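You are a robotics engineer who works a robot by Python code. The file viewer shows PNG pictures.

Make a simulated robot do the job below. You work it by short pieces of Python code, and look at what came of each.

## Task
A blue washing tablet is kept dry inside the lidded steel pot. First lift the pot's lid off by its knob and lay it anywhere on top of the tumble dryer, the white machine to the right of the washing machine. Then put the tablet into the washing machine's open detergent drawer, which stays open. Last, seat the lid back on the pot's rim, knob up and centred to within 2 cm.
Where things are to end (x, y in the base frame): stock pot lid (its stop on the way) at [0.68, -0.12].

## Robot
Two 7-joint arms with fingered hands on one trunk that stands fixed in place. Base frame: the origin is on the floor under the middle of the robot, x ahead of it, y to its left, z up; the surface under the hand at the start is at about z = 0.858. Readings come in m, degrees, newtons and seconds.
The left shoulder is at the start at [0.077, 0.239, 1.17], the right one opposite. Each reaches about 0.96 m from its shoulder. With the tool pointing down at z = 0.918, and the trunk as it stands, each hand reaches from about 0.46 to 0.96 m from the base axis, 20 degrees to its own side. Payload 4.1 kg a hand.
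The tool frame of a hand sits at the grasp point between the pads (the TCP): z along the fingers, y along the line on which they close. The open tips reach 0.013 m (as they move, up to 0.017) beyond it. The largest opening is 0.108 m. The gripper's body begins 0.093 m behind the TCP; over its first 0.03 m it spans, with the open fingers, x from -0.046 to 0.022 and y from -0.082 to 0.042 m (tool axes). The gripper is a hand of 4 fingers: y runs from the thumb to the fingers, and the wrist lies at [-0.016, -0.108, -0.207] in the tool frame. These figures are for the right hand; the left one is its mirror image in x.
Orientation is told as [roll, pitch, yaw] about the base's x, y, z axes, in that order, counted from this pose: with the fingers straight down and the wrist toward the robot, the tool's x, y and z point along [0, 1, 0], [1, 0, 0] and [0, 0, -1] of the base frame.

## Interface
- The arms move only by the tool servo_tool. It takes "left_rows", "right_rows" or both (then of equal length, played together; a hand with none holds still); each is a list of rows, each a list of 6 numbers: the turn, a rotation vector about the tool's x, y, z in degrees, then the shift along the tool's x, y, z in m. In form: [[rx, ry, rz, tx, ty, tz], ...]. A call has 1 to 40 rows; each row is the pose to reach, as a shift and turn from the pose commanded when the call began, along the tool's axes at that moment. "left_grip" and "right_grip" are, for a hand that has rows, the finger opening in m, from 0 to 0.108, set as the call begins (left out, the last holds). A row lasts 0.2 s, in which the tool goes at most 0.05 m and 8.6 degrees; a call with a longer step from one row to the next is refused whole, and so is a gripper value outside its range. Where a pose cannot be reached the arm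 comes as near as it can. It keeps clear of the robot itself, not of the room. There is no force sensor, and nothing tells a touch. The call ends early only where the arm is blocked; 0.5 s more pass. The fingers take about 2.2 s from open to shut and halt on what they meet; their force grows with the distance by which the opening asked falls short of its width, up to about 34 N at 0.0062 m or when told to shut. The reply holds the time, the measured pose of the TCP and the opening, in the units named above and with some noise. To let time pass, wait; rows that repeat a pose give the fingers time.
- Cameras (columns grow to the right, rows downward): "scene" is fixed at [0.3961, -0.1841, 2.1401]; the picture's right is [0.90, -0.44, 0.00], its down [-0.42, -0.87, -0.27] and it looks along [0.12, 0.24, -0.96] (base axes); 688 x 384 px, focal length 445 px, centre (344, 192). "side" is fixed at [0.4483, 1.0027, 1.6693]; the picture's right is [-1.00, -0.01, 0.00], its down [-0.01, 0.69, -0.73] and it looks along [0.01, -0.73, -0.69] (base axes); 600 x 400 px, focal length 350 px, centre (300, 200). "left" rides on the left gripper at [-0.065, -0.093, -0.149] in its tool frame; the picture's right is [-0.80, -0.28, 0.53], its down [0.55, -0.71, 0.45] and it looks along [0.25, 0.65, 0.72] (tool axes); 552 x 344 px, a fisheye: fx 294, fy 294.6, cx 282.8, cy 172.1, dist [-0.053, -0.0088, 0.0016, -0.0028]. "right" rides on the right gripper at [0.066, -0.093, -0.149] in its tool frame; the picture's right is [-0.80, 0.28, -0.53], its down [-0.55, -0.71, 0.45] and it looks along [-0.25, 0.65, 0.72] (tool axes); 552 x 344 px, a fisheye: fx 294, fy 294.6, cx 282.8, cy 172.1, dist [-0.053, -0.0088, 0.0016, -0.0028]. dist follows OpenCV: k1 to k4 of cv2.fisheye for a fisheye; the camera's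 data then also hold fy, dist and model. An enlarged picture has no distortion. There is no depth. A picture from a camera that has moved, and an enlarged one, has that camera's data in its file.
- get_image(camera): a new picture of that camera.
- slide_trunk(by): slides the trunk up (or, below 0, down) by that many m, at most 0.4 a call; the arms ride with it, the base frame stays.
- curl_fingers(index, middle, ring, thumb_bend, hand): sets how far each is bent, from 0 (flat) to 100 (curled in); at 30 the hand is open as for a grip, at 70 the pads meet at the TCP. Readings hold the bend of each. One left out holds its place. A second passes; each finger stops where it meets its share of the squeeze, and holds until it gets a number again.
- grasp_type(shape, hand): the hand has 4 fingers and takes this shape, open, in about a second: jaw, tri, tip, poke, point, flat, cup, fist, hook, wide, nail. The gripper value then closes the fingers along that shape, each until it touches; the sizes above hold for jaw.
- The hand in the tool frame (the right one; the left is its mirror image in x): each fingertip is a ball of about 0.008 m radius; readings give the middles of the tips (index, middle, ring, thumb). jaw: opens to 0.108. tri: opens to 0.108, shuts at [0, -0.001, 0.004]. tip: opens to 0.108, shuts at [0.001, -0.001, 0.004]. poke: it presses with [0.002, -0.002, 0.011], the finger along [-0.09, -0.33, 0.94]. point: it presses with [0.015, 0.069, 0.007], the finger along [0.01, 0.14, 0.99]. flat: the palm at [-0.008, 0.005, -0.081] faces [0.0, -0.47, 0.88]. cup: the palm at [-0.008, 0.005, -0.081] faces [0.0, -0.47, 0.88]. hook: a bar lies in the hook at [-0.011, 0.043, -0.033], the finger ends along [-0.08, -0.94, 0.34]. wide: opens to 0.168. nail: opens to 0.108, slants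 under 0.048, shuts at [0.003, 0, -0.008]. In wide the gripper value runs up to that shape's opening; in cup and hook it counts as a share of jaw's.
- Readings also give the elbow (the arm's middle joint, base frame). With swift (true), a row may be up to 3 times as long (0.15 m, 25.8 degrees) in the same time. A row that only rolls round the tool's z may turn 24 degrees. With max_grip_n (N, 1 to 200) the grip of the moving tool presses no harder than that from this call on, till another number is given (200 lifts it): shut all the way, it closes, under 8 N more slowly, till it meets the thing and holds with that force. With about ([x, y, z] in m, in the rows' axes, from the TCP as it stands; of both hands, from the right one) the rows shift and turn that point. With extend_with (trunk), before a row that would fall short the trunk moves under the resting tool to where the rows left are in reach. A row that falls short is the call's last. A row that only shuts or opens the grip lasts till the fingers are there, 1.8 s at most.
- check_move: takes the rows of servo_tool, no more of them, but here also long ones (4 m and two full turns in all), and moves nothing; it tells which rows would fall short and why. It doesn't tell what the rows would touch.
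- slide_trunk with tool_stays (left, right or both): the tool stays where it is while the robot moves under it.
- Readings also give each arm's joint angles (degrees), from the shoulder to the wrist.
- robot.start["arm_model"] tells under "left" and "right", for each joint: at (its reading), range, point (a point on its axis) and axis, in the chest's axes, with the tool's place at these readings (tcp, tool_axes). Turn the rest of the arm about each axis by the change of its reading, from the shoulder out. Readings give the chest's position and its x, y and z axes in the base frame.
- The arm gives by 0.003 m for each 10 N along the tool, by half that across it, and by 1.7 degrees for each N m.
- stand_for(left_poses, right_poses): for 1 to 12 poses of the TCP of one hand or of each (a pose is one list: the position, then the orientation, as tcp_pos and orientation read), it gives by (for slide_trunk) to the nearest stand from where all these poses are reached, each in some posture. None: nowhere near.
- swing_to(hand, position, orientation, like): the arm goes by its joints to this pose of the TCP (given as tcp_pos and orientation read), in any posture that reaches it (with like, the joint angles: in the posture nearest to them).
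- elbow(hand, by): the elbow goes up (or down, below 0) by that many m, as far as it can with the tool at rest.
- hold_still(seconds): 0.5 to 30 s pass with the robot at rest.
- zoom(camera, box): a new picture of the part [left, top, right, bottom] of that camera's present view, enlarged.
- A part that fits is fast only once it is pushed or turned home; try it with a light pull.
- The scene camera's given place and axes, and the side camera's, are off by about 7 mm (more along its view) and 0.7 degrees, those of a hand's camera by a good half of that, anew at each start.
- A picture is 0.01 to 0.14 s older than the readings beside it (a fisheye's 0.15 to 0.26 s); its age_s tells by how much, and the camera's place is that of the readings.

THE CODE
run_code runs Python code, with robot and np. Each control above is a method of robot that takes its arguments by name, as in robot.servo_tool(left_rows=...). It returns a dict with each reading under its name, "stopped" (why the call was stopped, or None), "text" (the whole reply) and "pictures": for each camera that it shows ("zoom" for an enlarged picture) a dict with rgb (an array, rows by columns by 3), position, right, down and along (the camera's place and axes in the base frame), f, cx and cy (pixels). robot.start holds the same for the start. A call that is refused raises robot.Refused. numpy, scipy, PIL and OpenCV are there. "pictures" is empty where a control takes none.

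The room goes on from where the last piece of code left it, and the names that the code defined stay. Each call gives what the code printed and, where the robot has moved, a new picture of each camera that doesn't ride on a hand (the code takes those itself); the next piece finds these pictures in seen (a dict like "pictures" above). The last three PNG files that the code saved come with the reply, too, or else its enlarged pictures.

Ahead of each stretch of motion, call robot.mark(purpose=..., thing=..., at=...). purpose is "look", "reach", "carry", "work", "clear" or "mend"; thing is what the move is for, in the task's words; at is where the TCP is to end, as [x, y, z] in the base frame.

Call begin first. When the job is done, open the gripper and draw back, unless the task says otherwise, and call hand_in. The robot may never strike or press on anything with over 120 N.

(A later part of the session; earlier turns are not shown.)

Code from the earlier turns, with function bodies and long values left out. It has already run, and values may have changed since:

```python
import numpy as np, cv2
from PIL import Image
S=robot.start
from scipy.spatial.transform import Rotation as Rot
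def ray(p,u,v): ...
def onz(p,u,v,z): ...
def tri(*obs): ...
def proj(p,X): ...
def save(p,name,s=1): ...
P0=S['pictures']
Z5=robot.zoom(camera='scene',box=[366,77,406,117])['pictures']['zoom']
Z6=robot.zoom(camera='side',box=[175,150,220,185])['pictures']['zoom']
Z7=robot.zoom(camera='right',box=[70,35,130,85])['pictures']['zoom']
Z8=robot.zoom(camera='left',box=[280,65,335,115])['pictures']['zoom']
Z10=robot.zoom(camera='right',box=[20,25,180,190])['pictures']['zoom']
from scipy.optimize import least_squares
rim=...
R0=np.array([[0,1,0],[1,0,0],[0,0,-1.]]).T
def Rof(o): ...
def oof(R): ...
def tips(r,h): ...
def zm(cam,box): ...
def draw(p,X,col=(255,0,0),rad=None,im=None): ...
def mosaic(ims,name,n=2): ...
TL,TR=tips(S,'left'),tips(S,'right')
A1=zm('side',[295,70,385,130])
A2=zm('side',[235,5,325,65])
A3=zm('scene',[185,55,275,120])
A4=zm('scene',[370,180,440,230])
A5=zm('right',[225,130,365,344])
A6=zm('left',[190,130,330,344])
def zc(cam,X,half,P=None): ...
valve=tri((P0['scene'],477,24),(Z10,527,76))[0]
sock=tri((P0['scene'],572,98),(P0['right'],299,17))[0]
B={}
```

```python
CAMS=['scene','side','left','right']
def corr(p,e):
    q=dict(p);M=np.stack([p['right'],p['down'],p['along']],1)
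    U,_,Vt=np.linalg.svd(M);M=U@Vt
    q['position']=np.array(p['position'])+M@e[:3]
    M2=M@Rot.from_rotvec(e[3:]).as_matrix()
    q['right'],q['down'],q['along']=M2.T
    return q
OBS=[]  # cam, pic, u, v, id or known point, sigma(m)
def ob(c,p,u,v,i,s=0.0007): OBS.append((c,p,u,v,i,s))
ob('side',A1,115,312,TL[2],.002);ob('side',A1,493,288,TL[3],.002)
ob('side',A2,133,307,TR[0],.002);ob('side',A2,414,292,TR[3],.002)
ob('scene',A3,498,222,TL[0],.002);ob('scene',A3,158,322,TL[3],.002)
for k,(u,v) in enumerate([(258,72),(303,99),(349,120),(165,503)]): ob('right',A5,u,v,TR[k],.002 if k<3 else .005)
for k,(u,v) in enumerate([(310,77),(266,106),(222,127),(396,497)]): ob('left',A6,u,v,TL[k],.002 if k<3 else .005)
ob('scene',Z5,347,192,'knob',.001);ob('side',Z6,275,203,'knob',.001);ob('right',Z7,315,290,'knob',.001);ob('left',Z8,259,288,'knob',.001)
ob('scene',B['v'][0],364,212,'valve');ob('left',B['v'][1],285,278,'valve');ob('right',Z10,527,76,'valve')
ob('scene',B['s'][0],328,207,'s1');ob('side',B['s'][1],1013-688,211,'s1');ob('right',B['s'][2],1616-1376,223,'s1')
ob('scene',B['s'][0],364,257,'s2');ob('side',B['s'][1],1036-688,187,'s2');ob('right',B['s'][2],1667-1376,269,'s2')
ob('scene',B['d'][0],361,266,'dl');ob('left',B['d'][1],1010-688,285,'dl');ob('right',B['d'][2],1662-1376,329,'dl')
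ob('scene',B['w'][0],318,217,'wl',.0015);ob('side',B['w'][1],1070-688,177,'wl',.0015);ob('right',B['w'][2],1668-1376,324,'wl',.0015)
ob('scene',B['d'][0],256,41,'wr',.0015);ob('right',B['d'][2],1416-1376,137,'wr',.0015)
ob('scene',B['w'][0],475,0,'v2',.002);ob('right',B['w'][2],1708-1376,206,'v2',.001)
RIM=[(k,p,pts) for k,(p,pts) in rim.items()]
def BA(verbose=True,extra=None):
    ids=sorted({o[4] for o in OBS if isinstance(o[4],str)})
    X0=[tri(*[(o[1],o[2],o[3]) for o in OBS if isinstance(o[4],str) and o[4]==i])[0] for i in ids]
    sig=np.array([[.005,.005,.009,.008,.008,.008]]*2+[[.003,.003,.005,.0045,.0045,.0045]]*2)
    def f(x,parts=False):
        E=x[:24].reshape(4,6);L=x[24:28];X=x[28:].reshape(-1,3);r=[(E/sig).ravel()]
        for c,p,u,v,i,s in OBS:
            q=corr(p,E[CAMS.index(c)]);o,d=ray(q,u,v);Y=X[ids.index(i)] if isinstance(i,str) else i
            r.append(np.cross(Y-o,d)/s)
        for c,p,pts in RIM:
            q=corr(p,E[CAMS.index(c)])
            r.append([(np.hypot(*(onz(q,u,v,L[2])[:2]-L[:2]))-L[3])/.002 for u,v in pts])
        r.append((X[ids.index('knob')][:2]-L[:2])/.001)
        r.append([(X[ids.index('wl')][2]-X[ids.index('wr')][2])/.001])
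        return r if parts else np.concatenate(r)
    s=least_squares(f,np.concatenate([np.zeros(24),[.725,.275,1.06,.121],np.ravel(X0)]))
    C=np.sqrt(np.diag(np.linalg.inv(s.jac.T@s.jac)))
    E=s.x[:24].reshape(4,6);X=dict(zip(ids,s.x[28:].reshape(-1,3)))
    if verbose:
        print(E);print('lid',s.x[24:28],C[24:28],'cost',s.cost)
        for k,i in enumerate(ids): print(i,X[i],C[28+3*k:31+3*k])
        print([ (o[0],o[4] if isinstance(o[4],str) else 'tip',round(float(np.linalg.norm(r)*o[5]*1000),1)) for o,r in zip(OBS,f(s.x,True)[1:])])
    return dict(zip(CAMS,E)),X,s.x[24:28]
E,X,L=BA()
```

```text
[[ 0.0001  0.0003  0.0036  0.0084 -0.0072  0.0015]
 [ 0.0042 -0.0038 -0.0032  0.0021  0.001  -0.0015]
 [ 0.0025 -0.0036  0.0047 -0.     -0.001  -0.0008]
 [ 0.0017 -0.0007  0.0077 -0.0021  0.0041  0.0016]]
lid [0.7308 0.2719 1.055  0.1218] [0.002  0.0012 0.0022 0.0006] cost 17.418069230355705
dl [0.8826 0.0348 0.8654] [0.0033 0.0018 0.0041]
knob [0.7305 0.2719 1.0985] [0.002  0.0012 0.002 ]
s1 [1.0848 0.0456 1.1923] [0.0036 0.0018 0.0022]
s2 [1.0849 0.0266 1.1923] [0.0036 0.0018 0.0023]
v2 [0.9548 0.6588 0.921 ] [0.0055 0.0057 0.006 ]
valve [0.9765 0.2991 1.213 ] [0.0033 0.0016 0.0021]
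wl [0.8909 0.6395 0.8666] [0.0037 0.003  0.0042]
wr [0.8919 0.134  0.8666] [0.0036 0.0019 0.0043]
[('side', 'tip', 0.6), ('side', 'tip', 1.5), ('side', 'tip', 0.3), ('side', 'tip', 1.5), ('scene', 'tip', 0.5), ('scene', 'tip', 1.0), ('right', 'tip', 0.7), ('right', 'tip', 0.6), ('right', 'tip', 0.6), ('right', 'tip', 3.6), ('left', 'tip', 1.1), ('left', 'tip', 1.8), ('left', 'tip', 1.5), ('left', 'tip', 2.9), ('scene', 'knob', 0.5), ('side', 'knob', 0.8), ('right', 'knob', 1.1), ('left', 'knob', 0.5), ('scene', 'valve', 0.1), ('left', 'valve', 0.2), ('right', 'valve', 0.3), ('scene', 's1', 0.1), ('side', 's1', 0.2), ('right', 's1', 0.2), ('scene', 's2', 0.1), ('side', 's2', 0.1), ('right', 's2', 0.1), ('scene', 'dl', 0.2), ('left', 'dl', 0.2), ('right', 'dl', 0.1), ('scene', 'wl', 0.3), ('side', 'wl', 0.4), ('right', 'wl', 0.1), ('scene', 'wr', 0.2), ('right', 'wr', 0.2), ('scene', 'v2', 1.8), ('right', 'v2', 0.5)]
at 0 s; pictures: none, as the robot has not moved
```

```python
def cp(c,p): return corr(p,E[c])
def circ(c,r,n=90):
    t=np.linspace(0,2*np.pi,n,endpoint=False);return np.array(c)+r*np.stack([np.cos(t),np.sin(t),0*t],1)
K=X['knob'].copy()
ims=[]
for c,p in (('side',Z6),('left',Z8),('right',Z7)):
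    q=cp(c,p);im=draw(q,circ(K,.0205,40))
    im=draw(q,circ(K+[0,0,.007],.011,24),(0,255,0),im=im);im=draw(q,circ(K+[0,0,-.019],.011,24),(0,200,255),im=im)
    ims.append(im)
mosaic(ims,'m1.png',3)
from scipy.spatial.transform import Slerp
CMD={h:(np.array(S[h+'_tcp_pos']),Rof([0,0,0])) for h in ('left','right')}
def torows(h,poses,base=None):
    p0,Rc=base or CMD[h]
    return [[*Rot.from_matrix(Rc.T@R).as_rotvec(degrees=True),*(Rc.T@(np.array(p)-p0))] for p,R in poses]
def chk(h,poses):
    r=robot.check_move(**{h+'_rows':[[float(x) for x in row] for row in torows(h,poses)]});return r['text']
for yaw in (20,30,40):
    R=Rof([0,0,yaw])
    print(yaw,chk('right',[(K+[0,0,.09],R),(K,R),(K+[0,0,.06],R),([.68,-.12,1.1],Rof([0,0,10])),([.68,-.12,.905],Rof([0,0,10]))]))
print(robot.stand_for(right_poses=[[*K,0,0,38],[*(K+[0,0,.07]),0,0,38],[.68,-.12,.905,0,0,10]]))
```

```text
20 right hand would fall short: row 1 (row 1: the arm is stretched; short by 0.005 m and 0.0 degrees; another posture of the arm reaches the last pose; with extend_with the robot looks for a place from which the rows are in reach)
right fingertips at the last pose, as now bent (base frame): [[0.736, -0.101, 0.902], [0.74, -0.12, 0.902], [0.743, -0.138, 0.906], [0.619, -0.138, 0.904]]
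30 every row is in reach
right fingertips at the last pose, as now bent (base frame): [[0.736, -0.101, 0.902], [0.74, -0.12, 0.902], [0.743, -0.138, 0.906], [0.619, -0.138, 0.904]]
40 every row is in reach
right fingertips at the last pose, as now bent (base frame): [[0.736, -0.101, 0.902], [0.74, -0.12, 0.902], [0.743, -0.138, 0.906], [0.619, -0.138, 0.904]]
{'stopped': None, 'text': 'by: None', 'by': None, 'pictures': {}}
at 0 s; pictures: scene, side, m1.png
```

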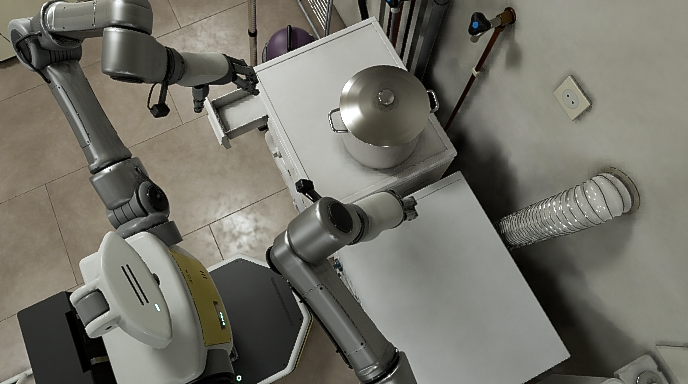

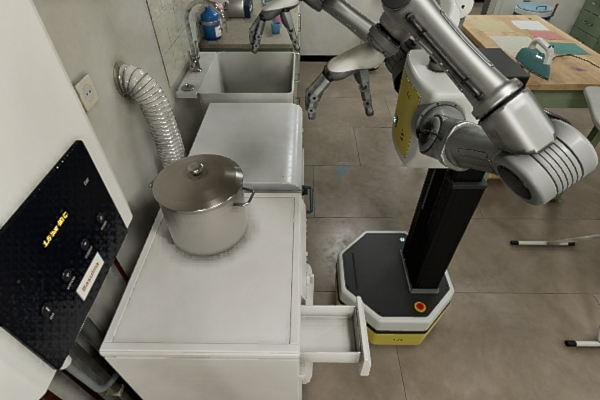

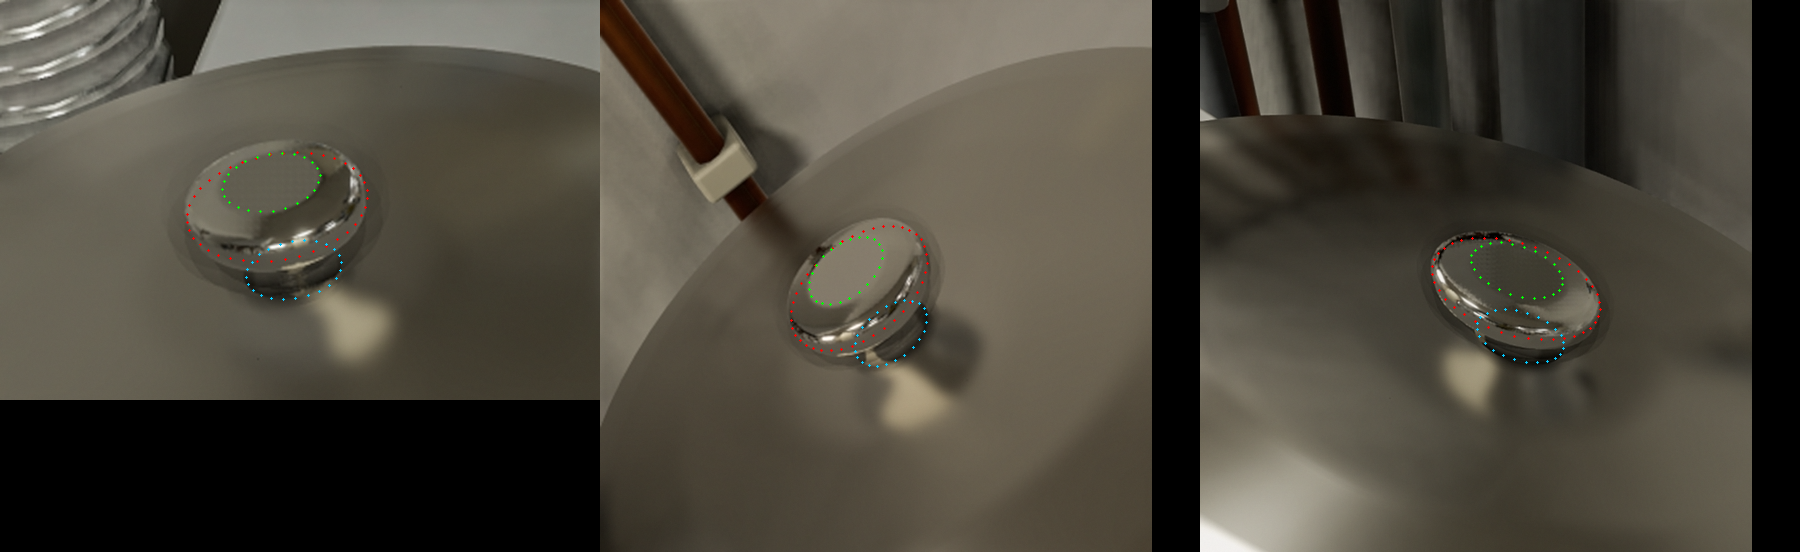

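```python
AM=S['arm_model']
def fk(h,q,chest=None):
    m=AM[h];T=np.eye(4);pts=[]
    for i in range(7):
        a=np.array(m['axis'][i]);a/=np.linalg.norm(a);p=np.array(m['point'][i])
        pts.append(T[:3,:3]@p+T[:3,3])
        R=Rot.from_rotvec(a*np.radians(q[i]-m['at'][i])).as_matrix();A=np.eye(4);A[:3,:3]=R;A[:3,3]=p-R@p;T=T@A
    c=np.array(S['chest position'] if chest is None else chest);CA=np.array(S['chest axes']).T
    return c+CA@(T[:3,:3]@np.array(m['tcp'])+T[:3,3]),CA@T[:3,:3]@np.array(m['tool_axes']).T,c+np.array(pts)@CA.T
def ik(h,p,R,q0,chest=None):
    lo,hi=np.array(AM[h]['range']).T
    def f(q):
        a,b,_=fk(h,q,chest);return np.concatenate([(a-p)*1000,Rot.from_matrix(b@R.T).as_rotvec()*300,(q-q0)*.02])
    s=least_squares(f,np.clip(q0,lo+1e-3,hi-1e-3),bounds=(lo,hi));return s.x,np.linalg.norm(s.fun[:6])
print(fk('right',AM['right']['at'])[0],fk('left',AM['left']['at'])[0])
for dz in (0,.08):
  for yaw in (30,38,45):
    q=np.array(AM['right']['at']);ch=np.array(S['chest position'])+[0,0,dz]
    for up in (.09,.05,0):
        q,e=ik('right',K+[0,0,up],Rof([0,0,yaw]),q,ch);print(dz,yaw,up,q.round(0),round(e,2))
```

```text
[ 0.5222 -0.0403  1.2975] [0.3602 0.3235 1.3008]
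0 30 0.09 [118.  -7. -72.  21.  89. -68.  26.] 3.11
0 30 0.05 [113.  -2. -75.  35.  86. -65.  35.] 0.01
0 30 0 [108.  -0. -78.  44.  81. -62.  41.] 0.01
0 38 0.09 [117.  -6. -67.  21.  90. -67.  16.] 4.18
0 38 0.05 [112.  -2. -70.  34.  86. -65.  24.] 0.01
0 38 0 [106.   0. -73.  43.  82. -61.  31.] 0.01
0 45 0.09 [116.  -6. -63.  21.  90. -67.   8.] 6.63
0 45 0.05 [112.  -4. -65.  28.  88. -65.  12.] 0.01
0 45 0 [105.  -1. -68.  40.  83. -62.  20.] 0.01
0.08 30 0.09 [107.  -1. -72.  43.  77. -65.  40.] 0.05
0.08 30 0.05 [103.  -1. -74.  47.  74. -63.  43.] 0.0
0.08 30 0 [ 99.  -1. -77.  49.  70. -60.  46.] 0.0
0.08 38 0.09 [106.  -1. -69.  42.  79. -64.  29.] 0.06
0.08 38 0.05 [102.  -0. -71.  46.  76. -61.  32.] 0.0
0.08 38 0 [ 98.  -0. -74.  48.  73. -58.  35.] 0.0
0.08 45 0.09 [106.  -1. -66.  39.  82. -63.  19.] 0.07
0.08 45 0.05 [102.  -0. -68.  44.  79. -61.  22.] 0.0
0.08 45 0 [ 97.  -1. -70.  46.  76. -57.  25.] 0.0
at 0 s; pictures: none, as the robot has not moved
```

```python
from scipy.interpolate import CubicSpline
def plan(start,ways,v=.04,w=7.0,rad=.04,ease=2.0):
    """ways: [(p,R)]; corners rounded; eased start and end"""
    P=[np.array(start[0],float)]+[np.array(p,float) for p,_ in ways];Rs=Rot.from_matrix([start[1]]+[R for _,R in ways])
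    seg=[max(np.linalg.norm(P[i+1]-P[i])/v,(Rs[i].inv()*Rs[i+1]).magnitude()*57.3/w,1e-3) for i in range(len(P)-1)]
    s=np.concatenate([[0],np.cumsum(seg)]);sl=Slerp(s,Rs);P=np.array(P)
    lin=lambda t:np.array([np.interp(t,s,P[:,k]) for k in range(3)])
    def pos(t):
        for i in range(1,len(s)-1):
            d=min(rad/v,seg[i-1]/2,seg[i]/2)
            if d>0 and abs(t-s[i])<d:
                u=(t-s[i]+d)/(2*d);return (1-u)**2*lin(s[i]-d)+2*u*(1-u)*P[i]+u*u*lin(s[i]+d)
        return lin(t)
    n=int(np.ceil(s[-1]+ease))
    k=np.arange(n)+.5;vel=np.minimum(1,np.minimum(k,n-k)/max(ease,1e-6));t=np.cumsum(vel)/vel.sum()*s[-1]
    return [(pos(x),sl(min(x,s[-1])).as_matrix()) for x in t]
LAST={}
def show(r,hs):
    print('t',r['time'],'stopped',r['stopped'],'chest',r['chest position'])
    for h in hs: print(h,r[h+'_tcp_pos'],r[h+'_orientation'],'open',r[h+'_opening'],'bend',r[h+'_bend'],'q',r[h+'_joint angles'],'cmd',CMD[h][0],oof(CMD[h][1]).round(1))
def play(left=None,right=None,**kw):
    global LAST
    ps={h:p for h,p in (('left',left),('right',right)) if p is not None}
    n=max(len(p) for p in ps.values())
    for h,p in ps.items():
        p=p+[p[-1]]*(n-len(p));kw[h+'_rows']=[[float(x) for x in row] for row in torows(h,p)]
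    r=robot.servo_tool(**kw)
    for h,p in ps.items():
        CMD[h]=(np.array(p[-1][0],float),p[-1][1])
        if r['stopped']: CMD[h]=(np.array(r[h+'_tcp_pos']),Rof(r[h+'_orientation']))
    LAST=r;show(r,ps)
    if r['stopped']: print(r['text'])
    return r
RK=Rof([0,0,32])
path=plan(CMD['right'],[(K+[-.012,-.018,.075],RK),(K+[0,0,.04],RK)],rad=.03)
print(len(path),chk('right',path))
robot.mark(purpose='reach',thing="pot's lid (knob)",at=[float(x) for x in K])
r=robot.grasp_type(shape='tri',hand='right')
r=play(right=path,right_grip=.08)
print(r['right_fingertips'],r['pictures'].keys())
H1=robot.get_image(camera='right')['pictures']['right']
T=tips(r,'right')
C1=zc('right',K,45,{'right':H1});C2=zc('side',K+[0,0,.02],35);C3=zc('left',K+[0,0,.02],40)
ims=[]
for c,p in (('right',C1),('side',C2),('left',C3)):
    q=cp(c,p);ims.append(draw(q,T,(0,255,0),.008,draw(q,circ(K,.0205,40))))
mosaic(ims,'m1.png',3)
```

```text
13 every row is in reach
right fingertips at the last pose, as now bent (base frame): [[0.775, 0.311, 1.135], [0.786, 0.295, 1.135], [0.795, 0.28, 1.139], [0.68, 0.233, 1.137]]
t 4.0 stopped None chest [0.0043, 0.0019, 1.1673]
right [0.73, 0.2733, 1.1392] [0.1, 0.2, 31.7] open 0.081 bend [40.0, 40.0, 95.0, 40.0] q [109.0, -0.7, -68.2, 41.2, 77.7, -67.4, 35.7] cmd [0.7305 0.2719 1.1385] [ 0.  0. 32.]
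[[0.0086, 0.0475, 0.0045], [-0.0095, 0.048, 0.0038], [-0.0274, -0.0075, -0.0605], [-0.0048, -0.0481, 0.0032]] dict_keys([])
at 4 s; pictures: scene, side, m1.png
```

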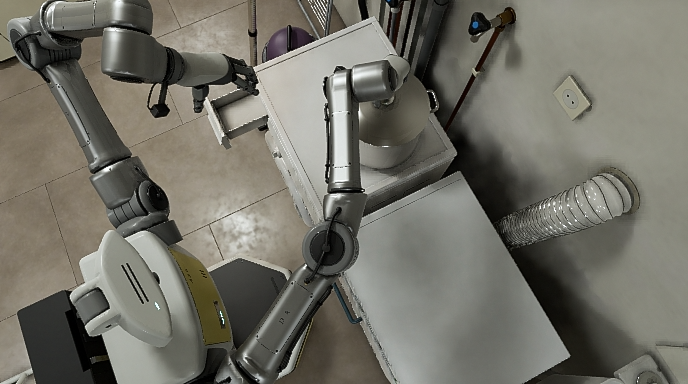

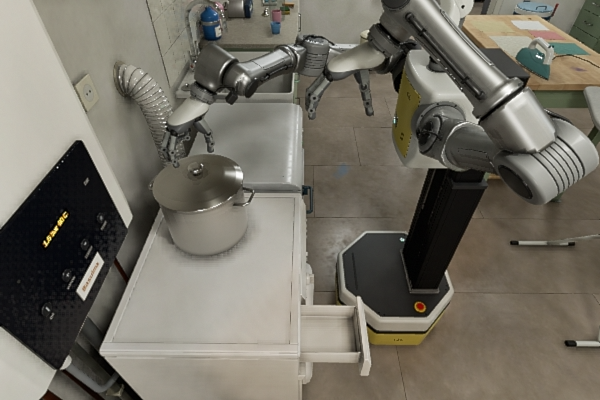

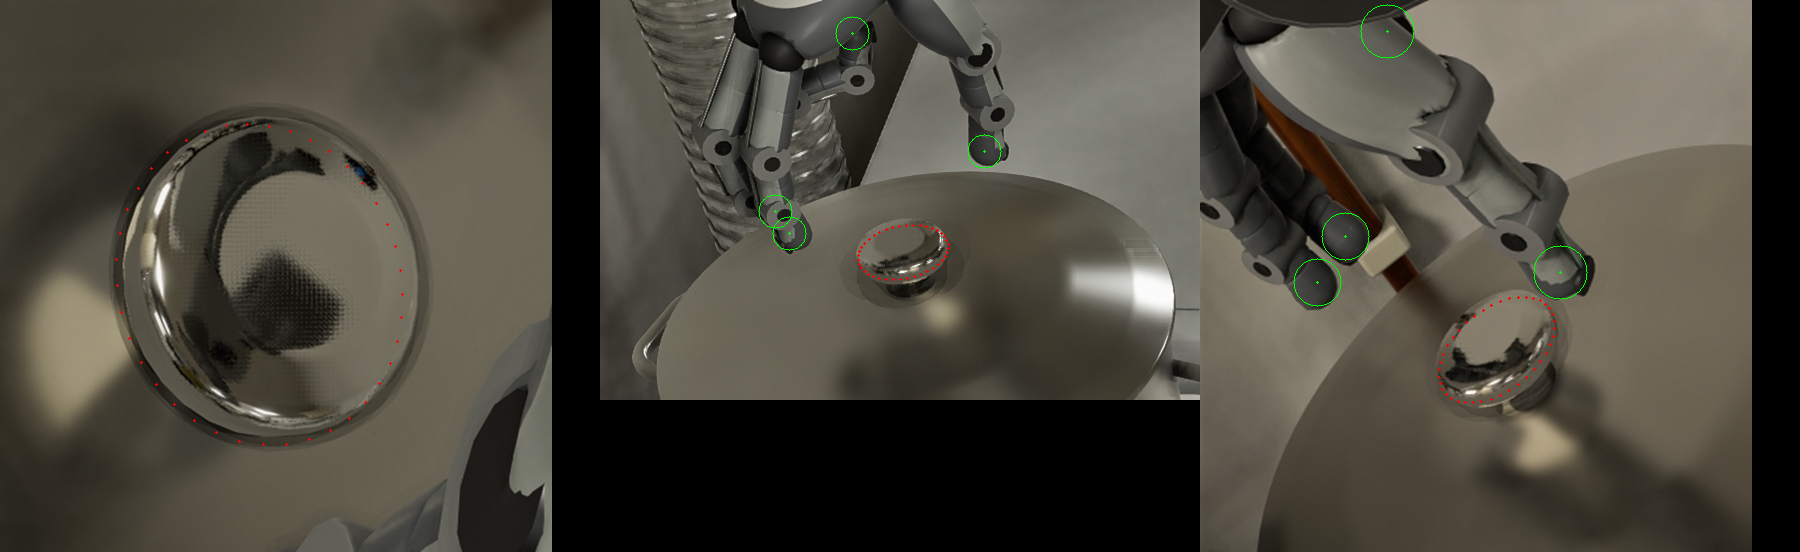

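```python
G=np.array([.7305,.2712,1.0945])
r=play(right=plan(CMD['right'],[(G,RK)],v=.02,ease=1.5))
r=play(right=[(G,RK)],right_grip=0.0)
print(r['right_fingertips'])
T=tips(r,'right')
H2=robot.get_image(camera='right')['pictures']['right']
C1=zc('right',K,70,{'right':H2});C2=zc('side',K+[0,0,.01],25);C3=zc('left',K+[0,0,.01],30)
mosaic([C1['rgb'],C2['rgb'],C3['rgb']],'m1.png',3)
```

```text
t 6.1 stopped None chest [0.0044, 0.0016, 1.1672]
right [0.7287, 0.2706, 1.0954] [0.1, 0.1, 31.6] open 0.081 bend [40.0, 40.0, 95.0, 40.0] q [104.8, 1.7, -72.1, 49.3, 75.1, -64.5, 41.6] cmd [0.7305 0.2712 1.0945] [ 0.  0. 32.]
t 9.5 stopped None chest [0.0046, 0.0029, 1.1683]
right [0.7292, 0.2709, 1.0952] [0.1, 0.2, 31.7] open 0.0296 bend [59.0, 57.0, 100.0, 60.0] q [104.8, 1.7, -72.0, 49.2, 75.1, -64.5, 41.5] cmd [0.7305 0.2712 1.0945] [ 0.  0. 32.]
[[0.0102, 0.022, 0.0033], [-0.0106, 0.0264, 0.0027], [-0.0269, -0.0058, -0.0704], [-0.0011, -0.0214, 0.0034]]
at 10 s; pictures: scene, side, m1.png
```

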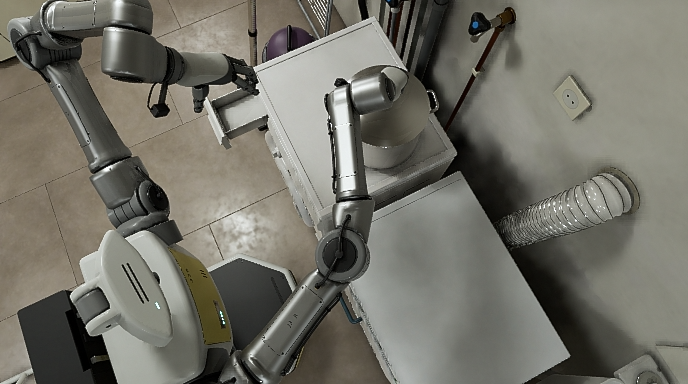

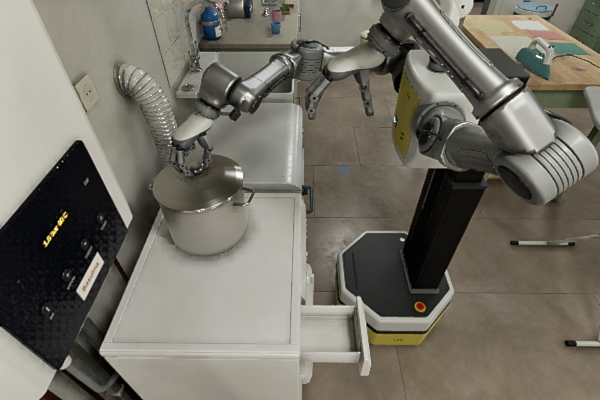

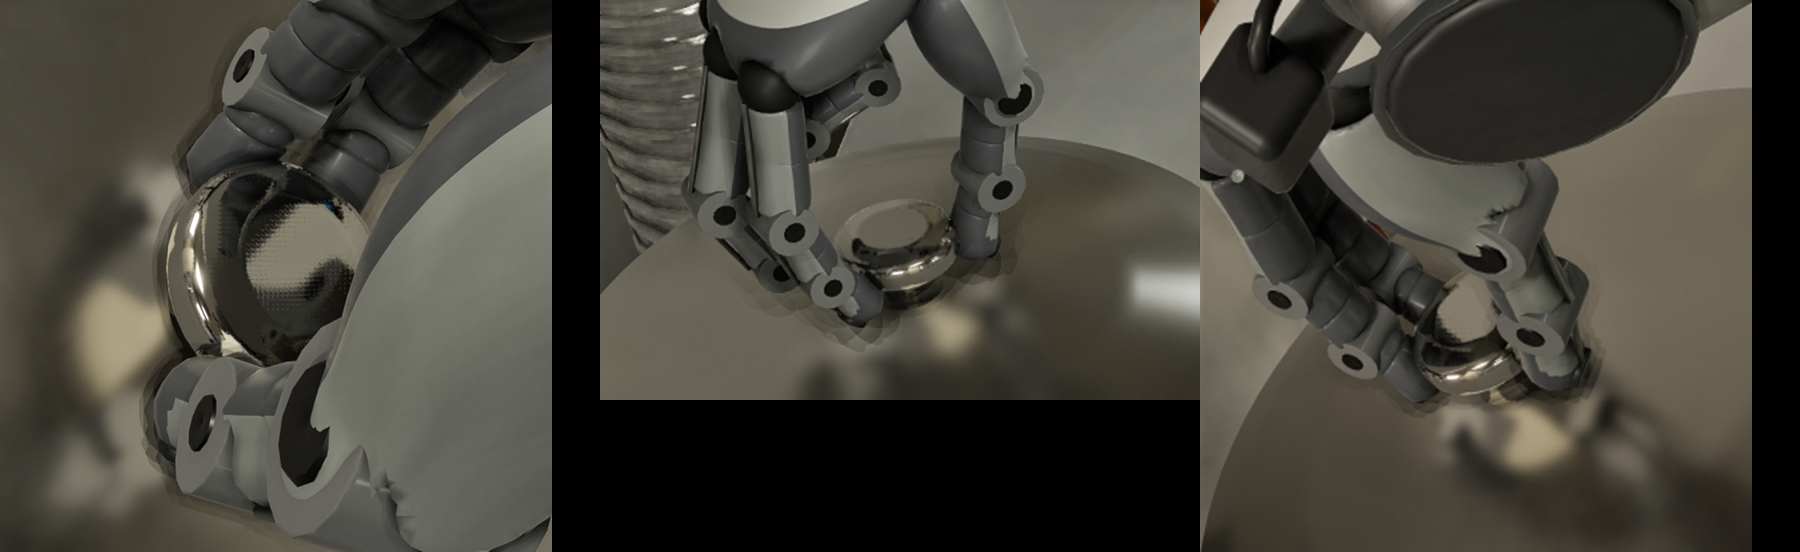

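```python
robot.mark(purpose='carry',thing="pot's lid to the top of the tumble dryer",at=[.68,-.12,.905])
r=play(right=plan(CMD['right'],[(G+[0,0,.03],RK),(G+[-.005,-.012,.055],RK)],v=.018,ease=2,rad=.015))
print(r['right_fingertips'])
tcp=np.array(r['right_tcp_pos'])
C2=zc('side',tcp+[0,0,-.06],70);C3=zc('left',tcp+[0,0,-.06],85);C4=zc('scene',tcp+[0,0,-.06],70)
off=np.array([L[0],L[1],L[2]])-np.array([.7292,.2709,1.0952])
mosaic([draw(cp(c,p),circ(tcp+off,L[3])) for c,p in (('side',C2),('left',C3),('scene',C4))],'m1.png',3)
```

```text
t 12.0 stopped None chest [0.0046, 0.0028, 1.1683]
right [0.723, 0.2578, 1.1493] [0.2, 0.2, 31.7] open 0.027 bend [61.0, 58.0, 100.0, 60.0] q [108.1, 4.4, -68.6, 50.5, 77.0, -68.9, 40.1] cmd [0.7255 0.2592 1.1495] [ 0.  0. 32.]
[[0.0103, 0.0216, 0.0035], [-0.01, 0.0242, 0.003], [-0.0269, -0.0058, -0.0704], [-0.0008, -0.0184, 0.0023]]
at 12 s; pictures: scene, side
```

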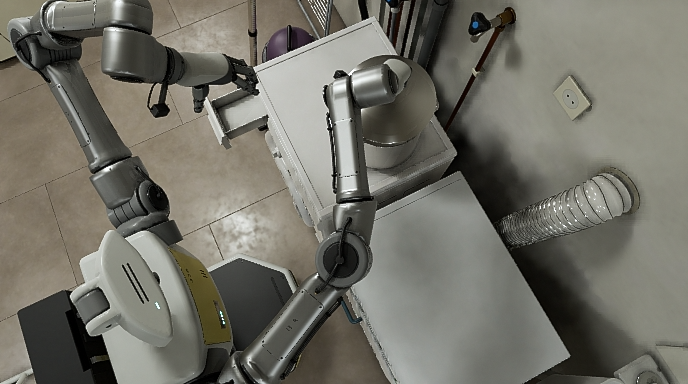

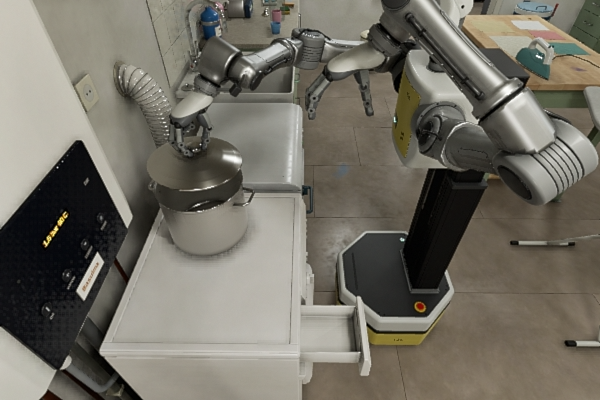

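View /workdir/runs/start0/m1.png

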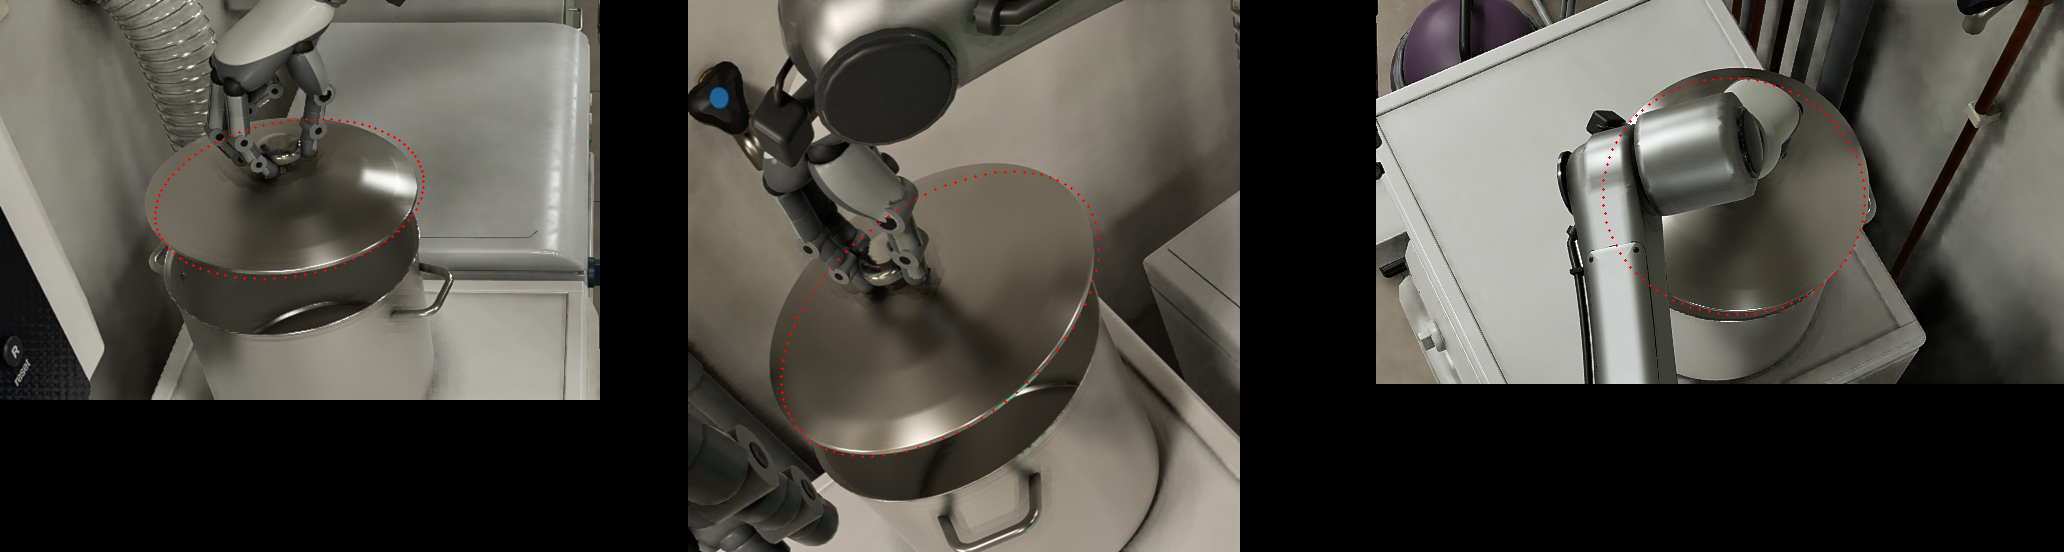

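```python
from scipy.ndimage import map_coordinates, gaussian_filter
def circ3(x,r,n=120):
    R=Rot.from_rotvec([x[3],x[4],0]).as_matrix();return x[:3]+circ([0,0,0],r,n)@R.T
def fitlid(views,x0,r=None):
    r=r or L[3]
    def f(x):
        n=Rot.from_rotvec([x[3],x[4],0]).apply([0,0,1]);out=[]
        for q,pts in views:
            for u,v in pts:
                o,d=ray(q,u,v);t=((x[:3]-o)@n)/(d@n);out.append(np.linalg.norm(o+t*d-x[:3])-r)
        return np.array(out)*1000
    s=least_squares(f,x0,loss='soft_l1',f_scale=.7);return s.x,float(np.median(abs(s.fun)))
V=[(cp('side',C2),[(145,203),(160,163),(200,135),(290,118),(360,125),(405,153),(417,185),(400,222),(340,260),(260,273),(190,262),(155,233)]),
(cp('left',C3),[(u-688,v) for u,v in [(770,365),(783,305),(815,255),(995,163),(1055,183),(1093,245),(1080,310),(1030,380),(960,432),(870,453),(810,440),(780,405)]]),
(cp('scene',C4),[(u-1376,v) for u,v in [(1745,68),(1810,88),(1850,128),(1868,190),(1850,253),(1810,293),(1745,311),(1680,295),(1660,93)]])]
x,e=fitlid(V,np.r_[tcp+off,0,0]);print(x,e,np.degrees(x[3:]),x[:3]-tcp)
def edges(q,x,r,win):
    g=gaussian_filter(q['rgb'].astype(float).mean(2),.8);uv=proj(q,circ3(x,r));t=np.roll(uv,-1,0)-np.roll(uv,1,0);n=np.stack([t[:,1],-t[:,0]],1);n/=np.linalg.norm(n,axis=1)[:,None]
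    s=np.arange(-win,win+.01,.25);out=[]
    for a,b in zip(uv,n):
        if not(win<a[0]<g.shape[1]-win and win<a[1]<g.shape[0]-win): continue
        pr=map_coordinates(g,[a[1]+s*b[1],a[0]+s*b[0]],order=1);d=abs(np.gradient(pr));k=d.argmax()
        if d[k]>1.0 and 0<k<len(s)-1: out.append(a+s[k]*b)
    return out
def refine(qs,x,r=None,wins=(5,3)):
    for w in wins: x,e=fitlid([(q,edges(q,x,r or L[3],w)) for q in qs],x,r)
    return x,e
qs=[v[0] for v in V];x,e=refine(qs,x);print(x,e,np.degrees(x[3:]),x[:3]-tcp)
mosaic([draw(q,circ3(x,L[3],60)) for q in qs],'m1.png',3)
robot.get_image(camera='right');
```

```text
[ 0.729   0.2603  1.1142  0.0246 -0.081 ] 1.0950005448083084 [ 1.4118 -4.6429] [ 0.006   0.0025 -0.0351]
[ 0.7293  0.2604  1.1146  0.0321 -0.0769] 0.7374268597167832 [ 1.8368 -4.4075] [ 0.0063  0.0026 -0.0347]
at 12 s; pictures: none, as the robot has not moved
```

```python
Rm=Rof(r['right_orientation'])
lid_in=Rm.T@(x[:3]-tcp); n_in=Rm.T@Rot.from_rotvec([x[3],x[4],0]).apply([0,0,1])
def level(Rn,n_in):
    n=Rn@n_in;a=np.cross(n,[0,0,1]);return Rot.from_rotvec(a/np.linalg.norm(a)*np.arcsin(np.linalg.norm(a))).as_matrix()@Rn
RD=level(Rof([0,0,25]),n_in);print(oof(RD),RD@lid_in)
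D=np.array([.68,-.12,.862])-RD@lid_in;print(D)
path=plan(CMD['right'],[([.69,.0,1.145],Rof([0,2,28])),([D[0],D[1],1.06],RD),(D+[0,0,.03],RD)],v=.038,rad=.06,ease=3)
print(len(path),chk('right',path));print(np.array([p for p,_ in path]))
r=play(right=path)
print(r['right_fingertips'])
tcp=np.array(r['right_tcp_pos']);Rm=Rof(r['right_orientation'])
H3=robot.get_image(camera='right')['pictures']['right']
c=tcp+Rm@lid_in
C2=zc('side',c,45);C3=zc('left',c,60);C4=zc('scene',c,60)
qs=[cp('side',C2),cp('left',C3),cp('scene',C4)]
mosaic([draw(q,circ(c,L[3],60)) for q in qs],'m1.png',3);save(H3,'r.png',2)
```

```text
[ 0.9551  4.915  25.041 ] [ 0.0038  0.0011 -0.0351]
[ 0.6762 -0.1211  0.8971]
18 every row is in reach
right fingertips at the last pose, as now bent (base frame): [[0.688, -0.104, 0.922], [0.699, -0.121, 0.922], [0.687, -0.147, 0.998], [0.657, -0.131, 0.927]]
[[ 0.7247  0.2532  1.1494]
 [ 0.7222  0.2353  1.1491]
 [ 0.7181  0.2054  1.1486]
 [ 0.7132  0.1695  1.1479]
 [ 0.7083  0.1337  1.1473]
 [ 0.7034  0.0978  1.1467]
 [ 0.6985  0.0619  1.1461]
 [ 0.6938  0.0269  1.1428]
 [ 0.6895 -0.0062  1.1335]
 [ 0.6858 -0.0374  1.1182]
 [ 0.6824 -0.0671  1.0979]
 [ 0.6794 -0.0935  1.0756]
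 [ 0.6773 -0.1112  1.0487]
 [ 0.6763 -0.12    1.0171]
 [ 0.6762 -0.1211  0.9814]
 [ 0.6762 -0.1211  0.9512]
 [ 0.6762 -0.1211  0.9331]
 [ 0.6762 -0.1211  0.9271]]
t 16.8 stopped None chest [0.0044, 0.0009, 1.1737]
right [0.6741, -0.1214, 0.9282] [0.9, 5.2, 25.1] open 0.027 bend [61.0, 59.0, 100.0, 59.0] q [71.7, 54.2, -73.6, 110.5, 58.9, -61.6, 53.3] cmd [ 0.6762 -0.1211  0.9271] [ 1.   4.9 25. ]
[[0.0095, 0.0201, 0.0034], [-0.0094, 0.0237, 0.0036], [-0.0269, -0.0058, -0.0704], [-0.0008, -0.0184, 0.0023]]
at 17 s; pictures: scene, side, r.png
```

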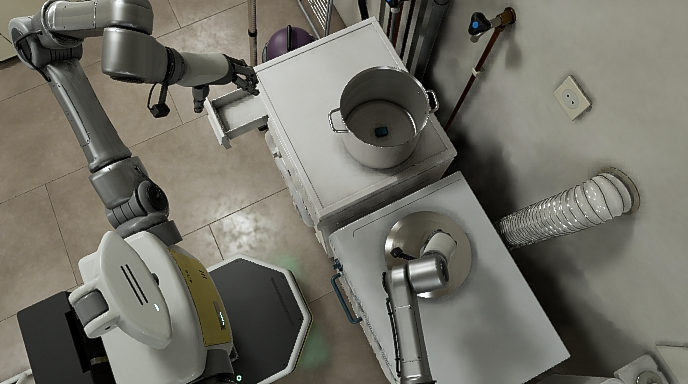

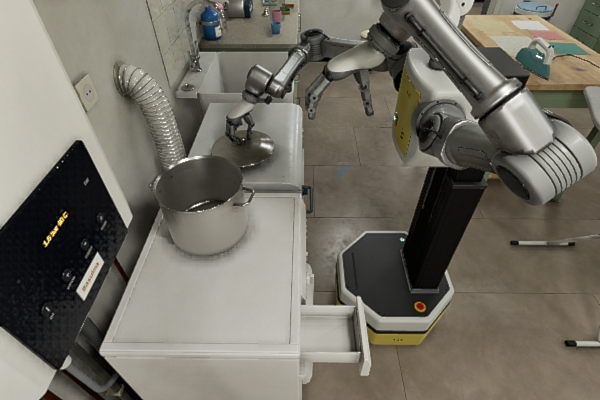

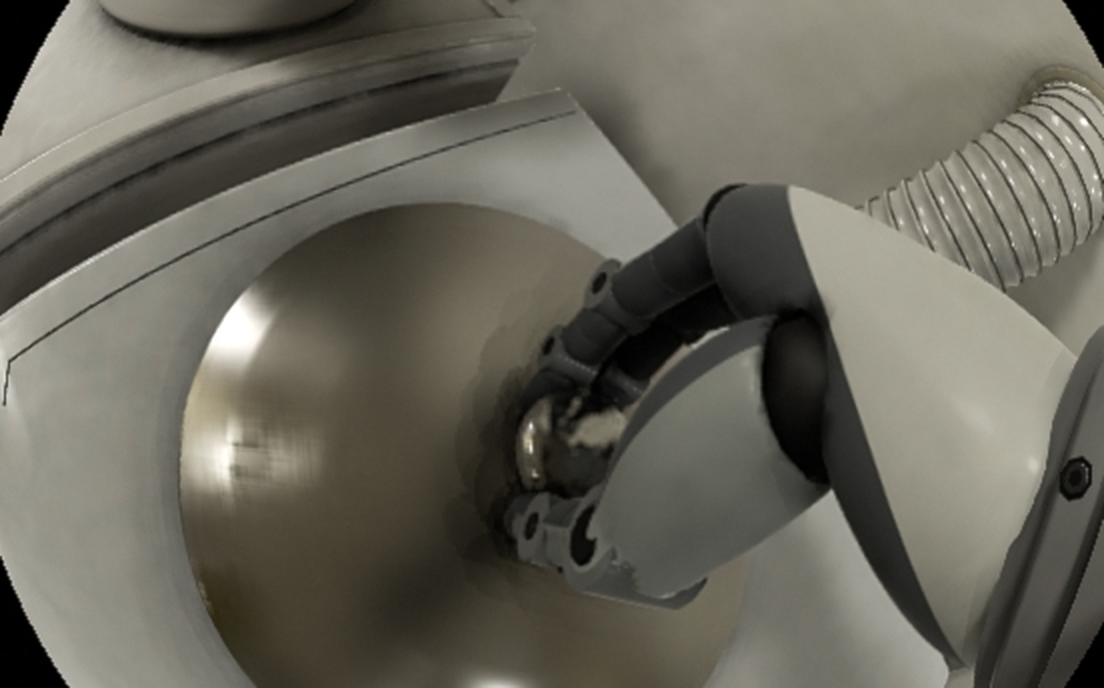

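```python
D1=zm('right',[260,35,310,85]);D2=zm('right',[0,160,50,215])
k0=onz(cp('right',H3),5,181,.863);print(k0)
D3=zc('side',k0,15);D4=zc('scene',k0,15);D5=zc('left',k0,20)
mosaic([D1['rgb'],D2['rgb'],D3['rgb'],D4['rgb'],D5['rgb']],'m2.png',3)
x1,e=refine(qs,np.r_[c,0,0],wins=(10,5,3));print(x1,e,np.degrees(x1[3:]),x1[:3]-tcp)
mosaic([draw(q,circ3(x1,L[3],60)) for q in qs],'m3.png',3)
```

```text
[0.5243 0.0311 0.863 ]
[ 0.6787 -0.1188  0.8955 -0.01    0.0162] 0.5741101359294509 [-0.5744  0.9274] [ 0.0046  0.0026 -0.0327]
at 17 s; pictures: none, as the robot has not moved
```

View /workdir/runs/start0/m2.png

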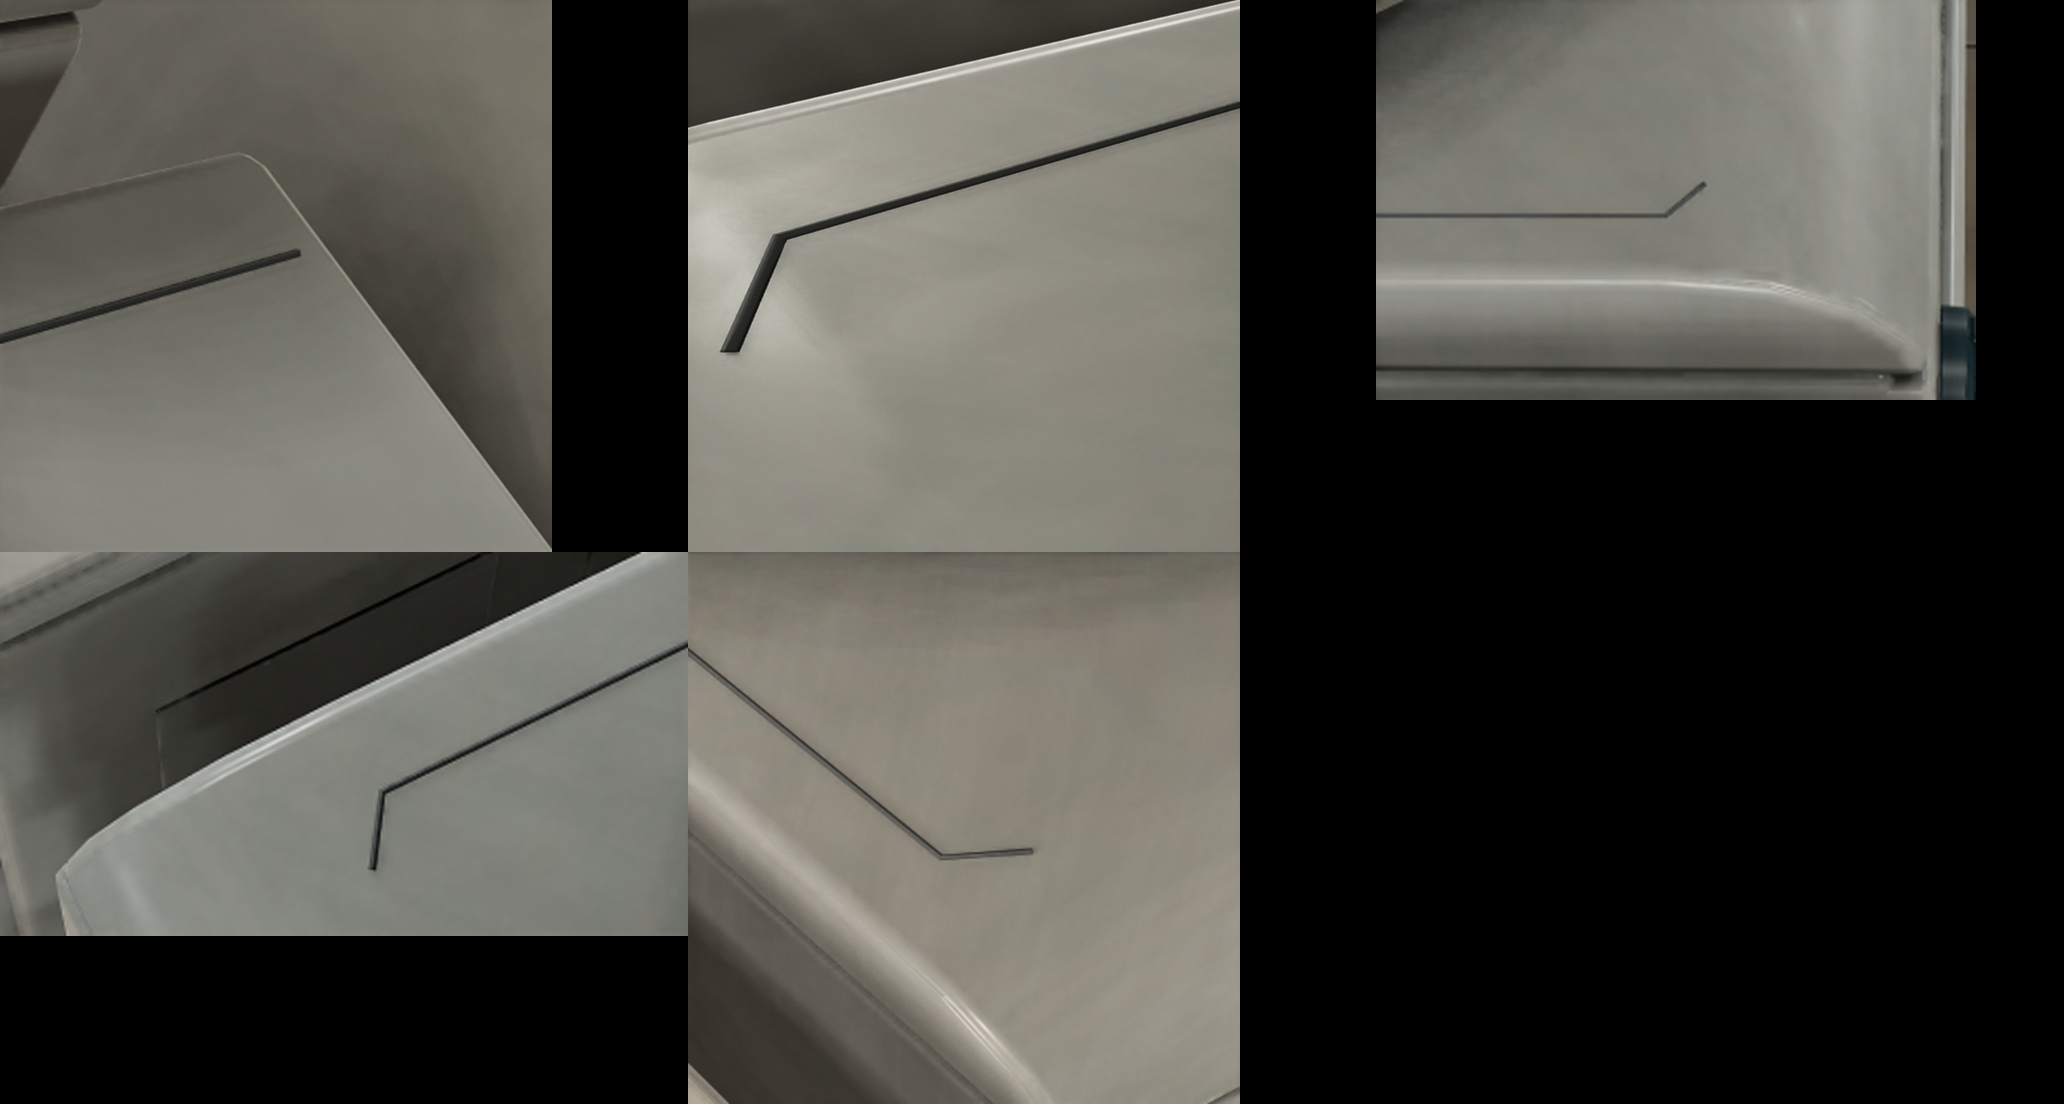

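View /workdir/runs/start0/m3.png

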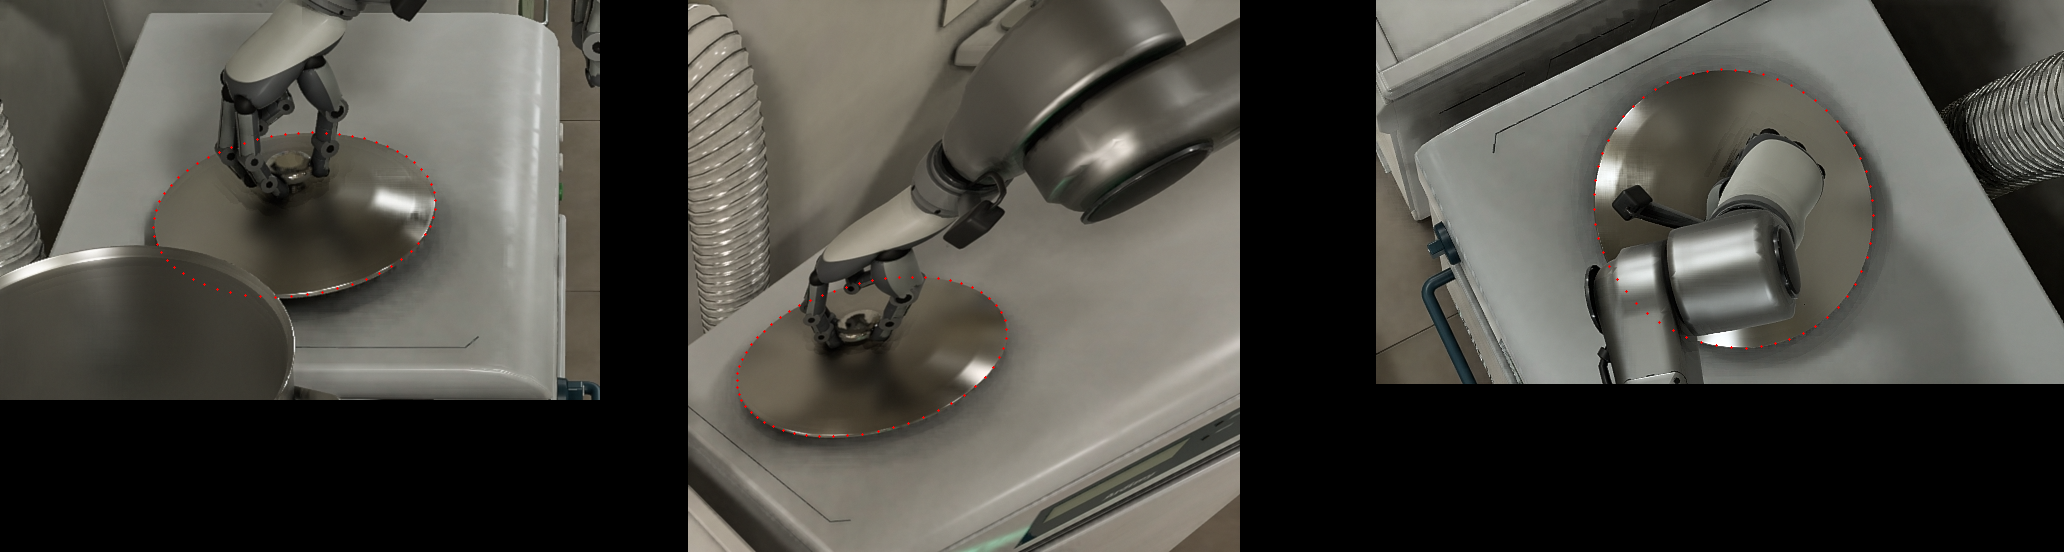

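```python
ob('right',D1,299,253,'dl');ob('right',D2,781-688,237,'dk');ob('side',D3,1666-1376,215,'dk');ob('scene',D4,383,793-552,'dk');ob('left',D5,942-688,857-552,'dk')
ob('right',D2,730-688,351,'de');ob('side',D3,1705-1376,183,'de');ob('scene',D4,373,869-552,'de');ob('left',D5,1033-688,851-552,'de')
E,X,L=BA()
qs=[cp('side',C2),cp('left',C3),cp('scene',C4)]
x1,e=refine(qs,x1,wins=(5,3));print(x1,e,np.degrees(x1[3:]),x1[:3]-tcp)
```

```text
[[-0.0004  0.0001 -0.0003  0.0072 -0.0059  0.0021]
 [ 0.0048 -0.004  -0.0066  0.0003  0.0003 -0.0016]
 [ 0.0025 -0.0039  0.0039 -0.0013 -0.0004 -0.0003]
 [ 0.0017 -0.0011  0.0073 -0.0042  0.0059  0.0017]]
lid [0.7324 0.2717 1.053  0.1223] [0.0013 0.001  0.0014 0.0005] cost 18.554986205709426
de [0.5142 0.0165 0.8632] [0.001  0.001  0.0018]
dk [0.524  0.0312 0.8639] [0.001  0.001  0.0017]
dl [0.8856 0.0332 0.861 ] [0.0017 0.0011 0.0018]
knob [0.7321 0.2717 1.0969] [0.0013 0.001  0.0015]
s1 [1.0884 0.0443 1.1908] [0.0022 0.0014 0.0017]
s2 [1.0885 0.0252 1.1908] [0.0022 0.0014 0.0017]
v2 [0.9584 0.6602 0.9173] [0.0046 0.0054 0.0052]
valve [0.9796 0.2991 1.2115] [0.0022 0.0013 0.0016]
wl [0.8941 0.6409 0.8627] [0.0023 0.0022 0.0025]
wr [0.8948 0.133  0.8627] [0.0023 0.0016 0.0027]
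[('side', 'tip', 0.2), ('side', 'tip', 1.2), ('side', 'tip', 0.7), ('side', 'tip', 1.9), ('scene', 'tip', 0.4), ('scene', 'tip', 1.3), ('right', 'tip', 0.8), ('right', 'tip', 1.0), ('right', 'tip', 1.0), ('right', 'tip', 3.6), ('left', 'tip', 1.0), ('left', 'tip', 1.8), ('left', 'tip', 1.5), ('left', 'tip', 3.3), ('scene', 'knob', 0.5), ('side', 'knob', 0.9), ('right', 'knob', 1.2), ('left', 'knob', 0.5), ('scene', 'valve', 0.1), ('left', 'valve', 0.2), ('right', 'valve', 0.3), ('scene', 's1', 0.1), ('side', 's1', 0.2), ('right', 's1', 0.2), ('scene', 's2', 0.1), ('side', 's2', 0.2), ('right', 's2', 0.1), ('scene', 'dl', 0.2), ('left', 'dl', 0.3), ('right', 'dl', 0.1), ('scene', 'wl', 0.4), ('side', 'wl', 0.4), ('right', 'wl', 0.1), ('scene', 'wr', 0.2), ('right', 'wr', 0.2), ('scene', 'v2', 1.7), ('right', 'v2', 0.4), ('right', 'dl', 0.2), ('right', 'dk', 0.1), ('side', 'dk', 0.1), ('scene', 'dk', 0.1), ('left', 'dk', 0.1), ('right', 'de', 0.1), ('side', 'de', 0.1), ('scene', 'de', 0.2), ('left', 'de', 0.1)]
[ 0.6801 -0.1212  0.892  -0.0091  0.0131] 0.5838002072027088 [-0.5233  0.7483] [ 0.006   0.0002 -0.0362]
at 17 s; pictures: none, as the robot has not moved
```

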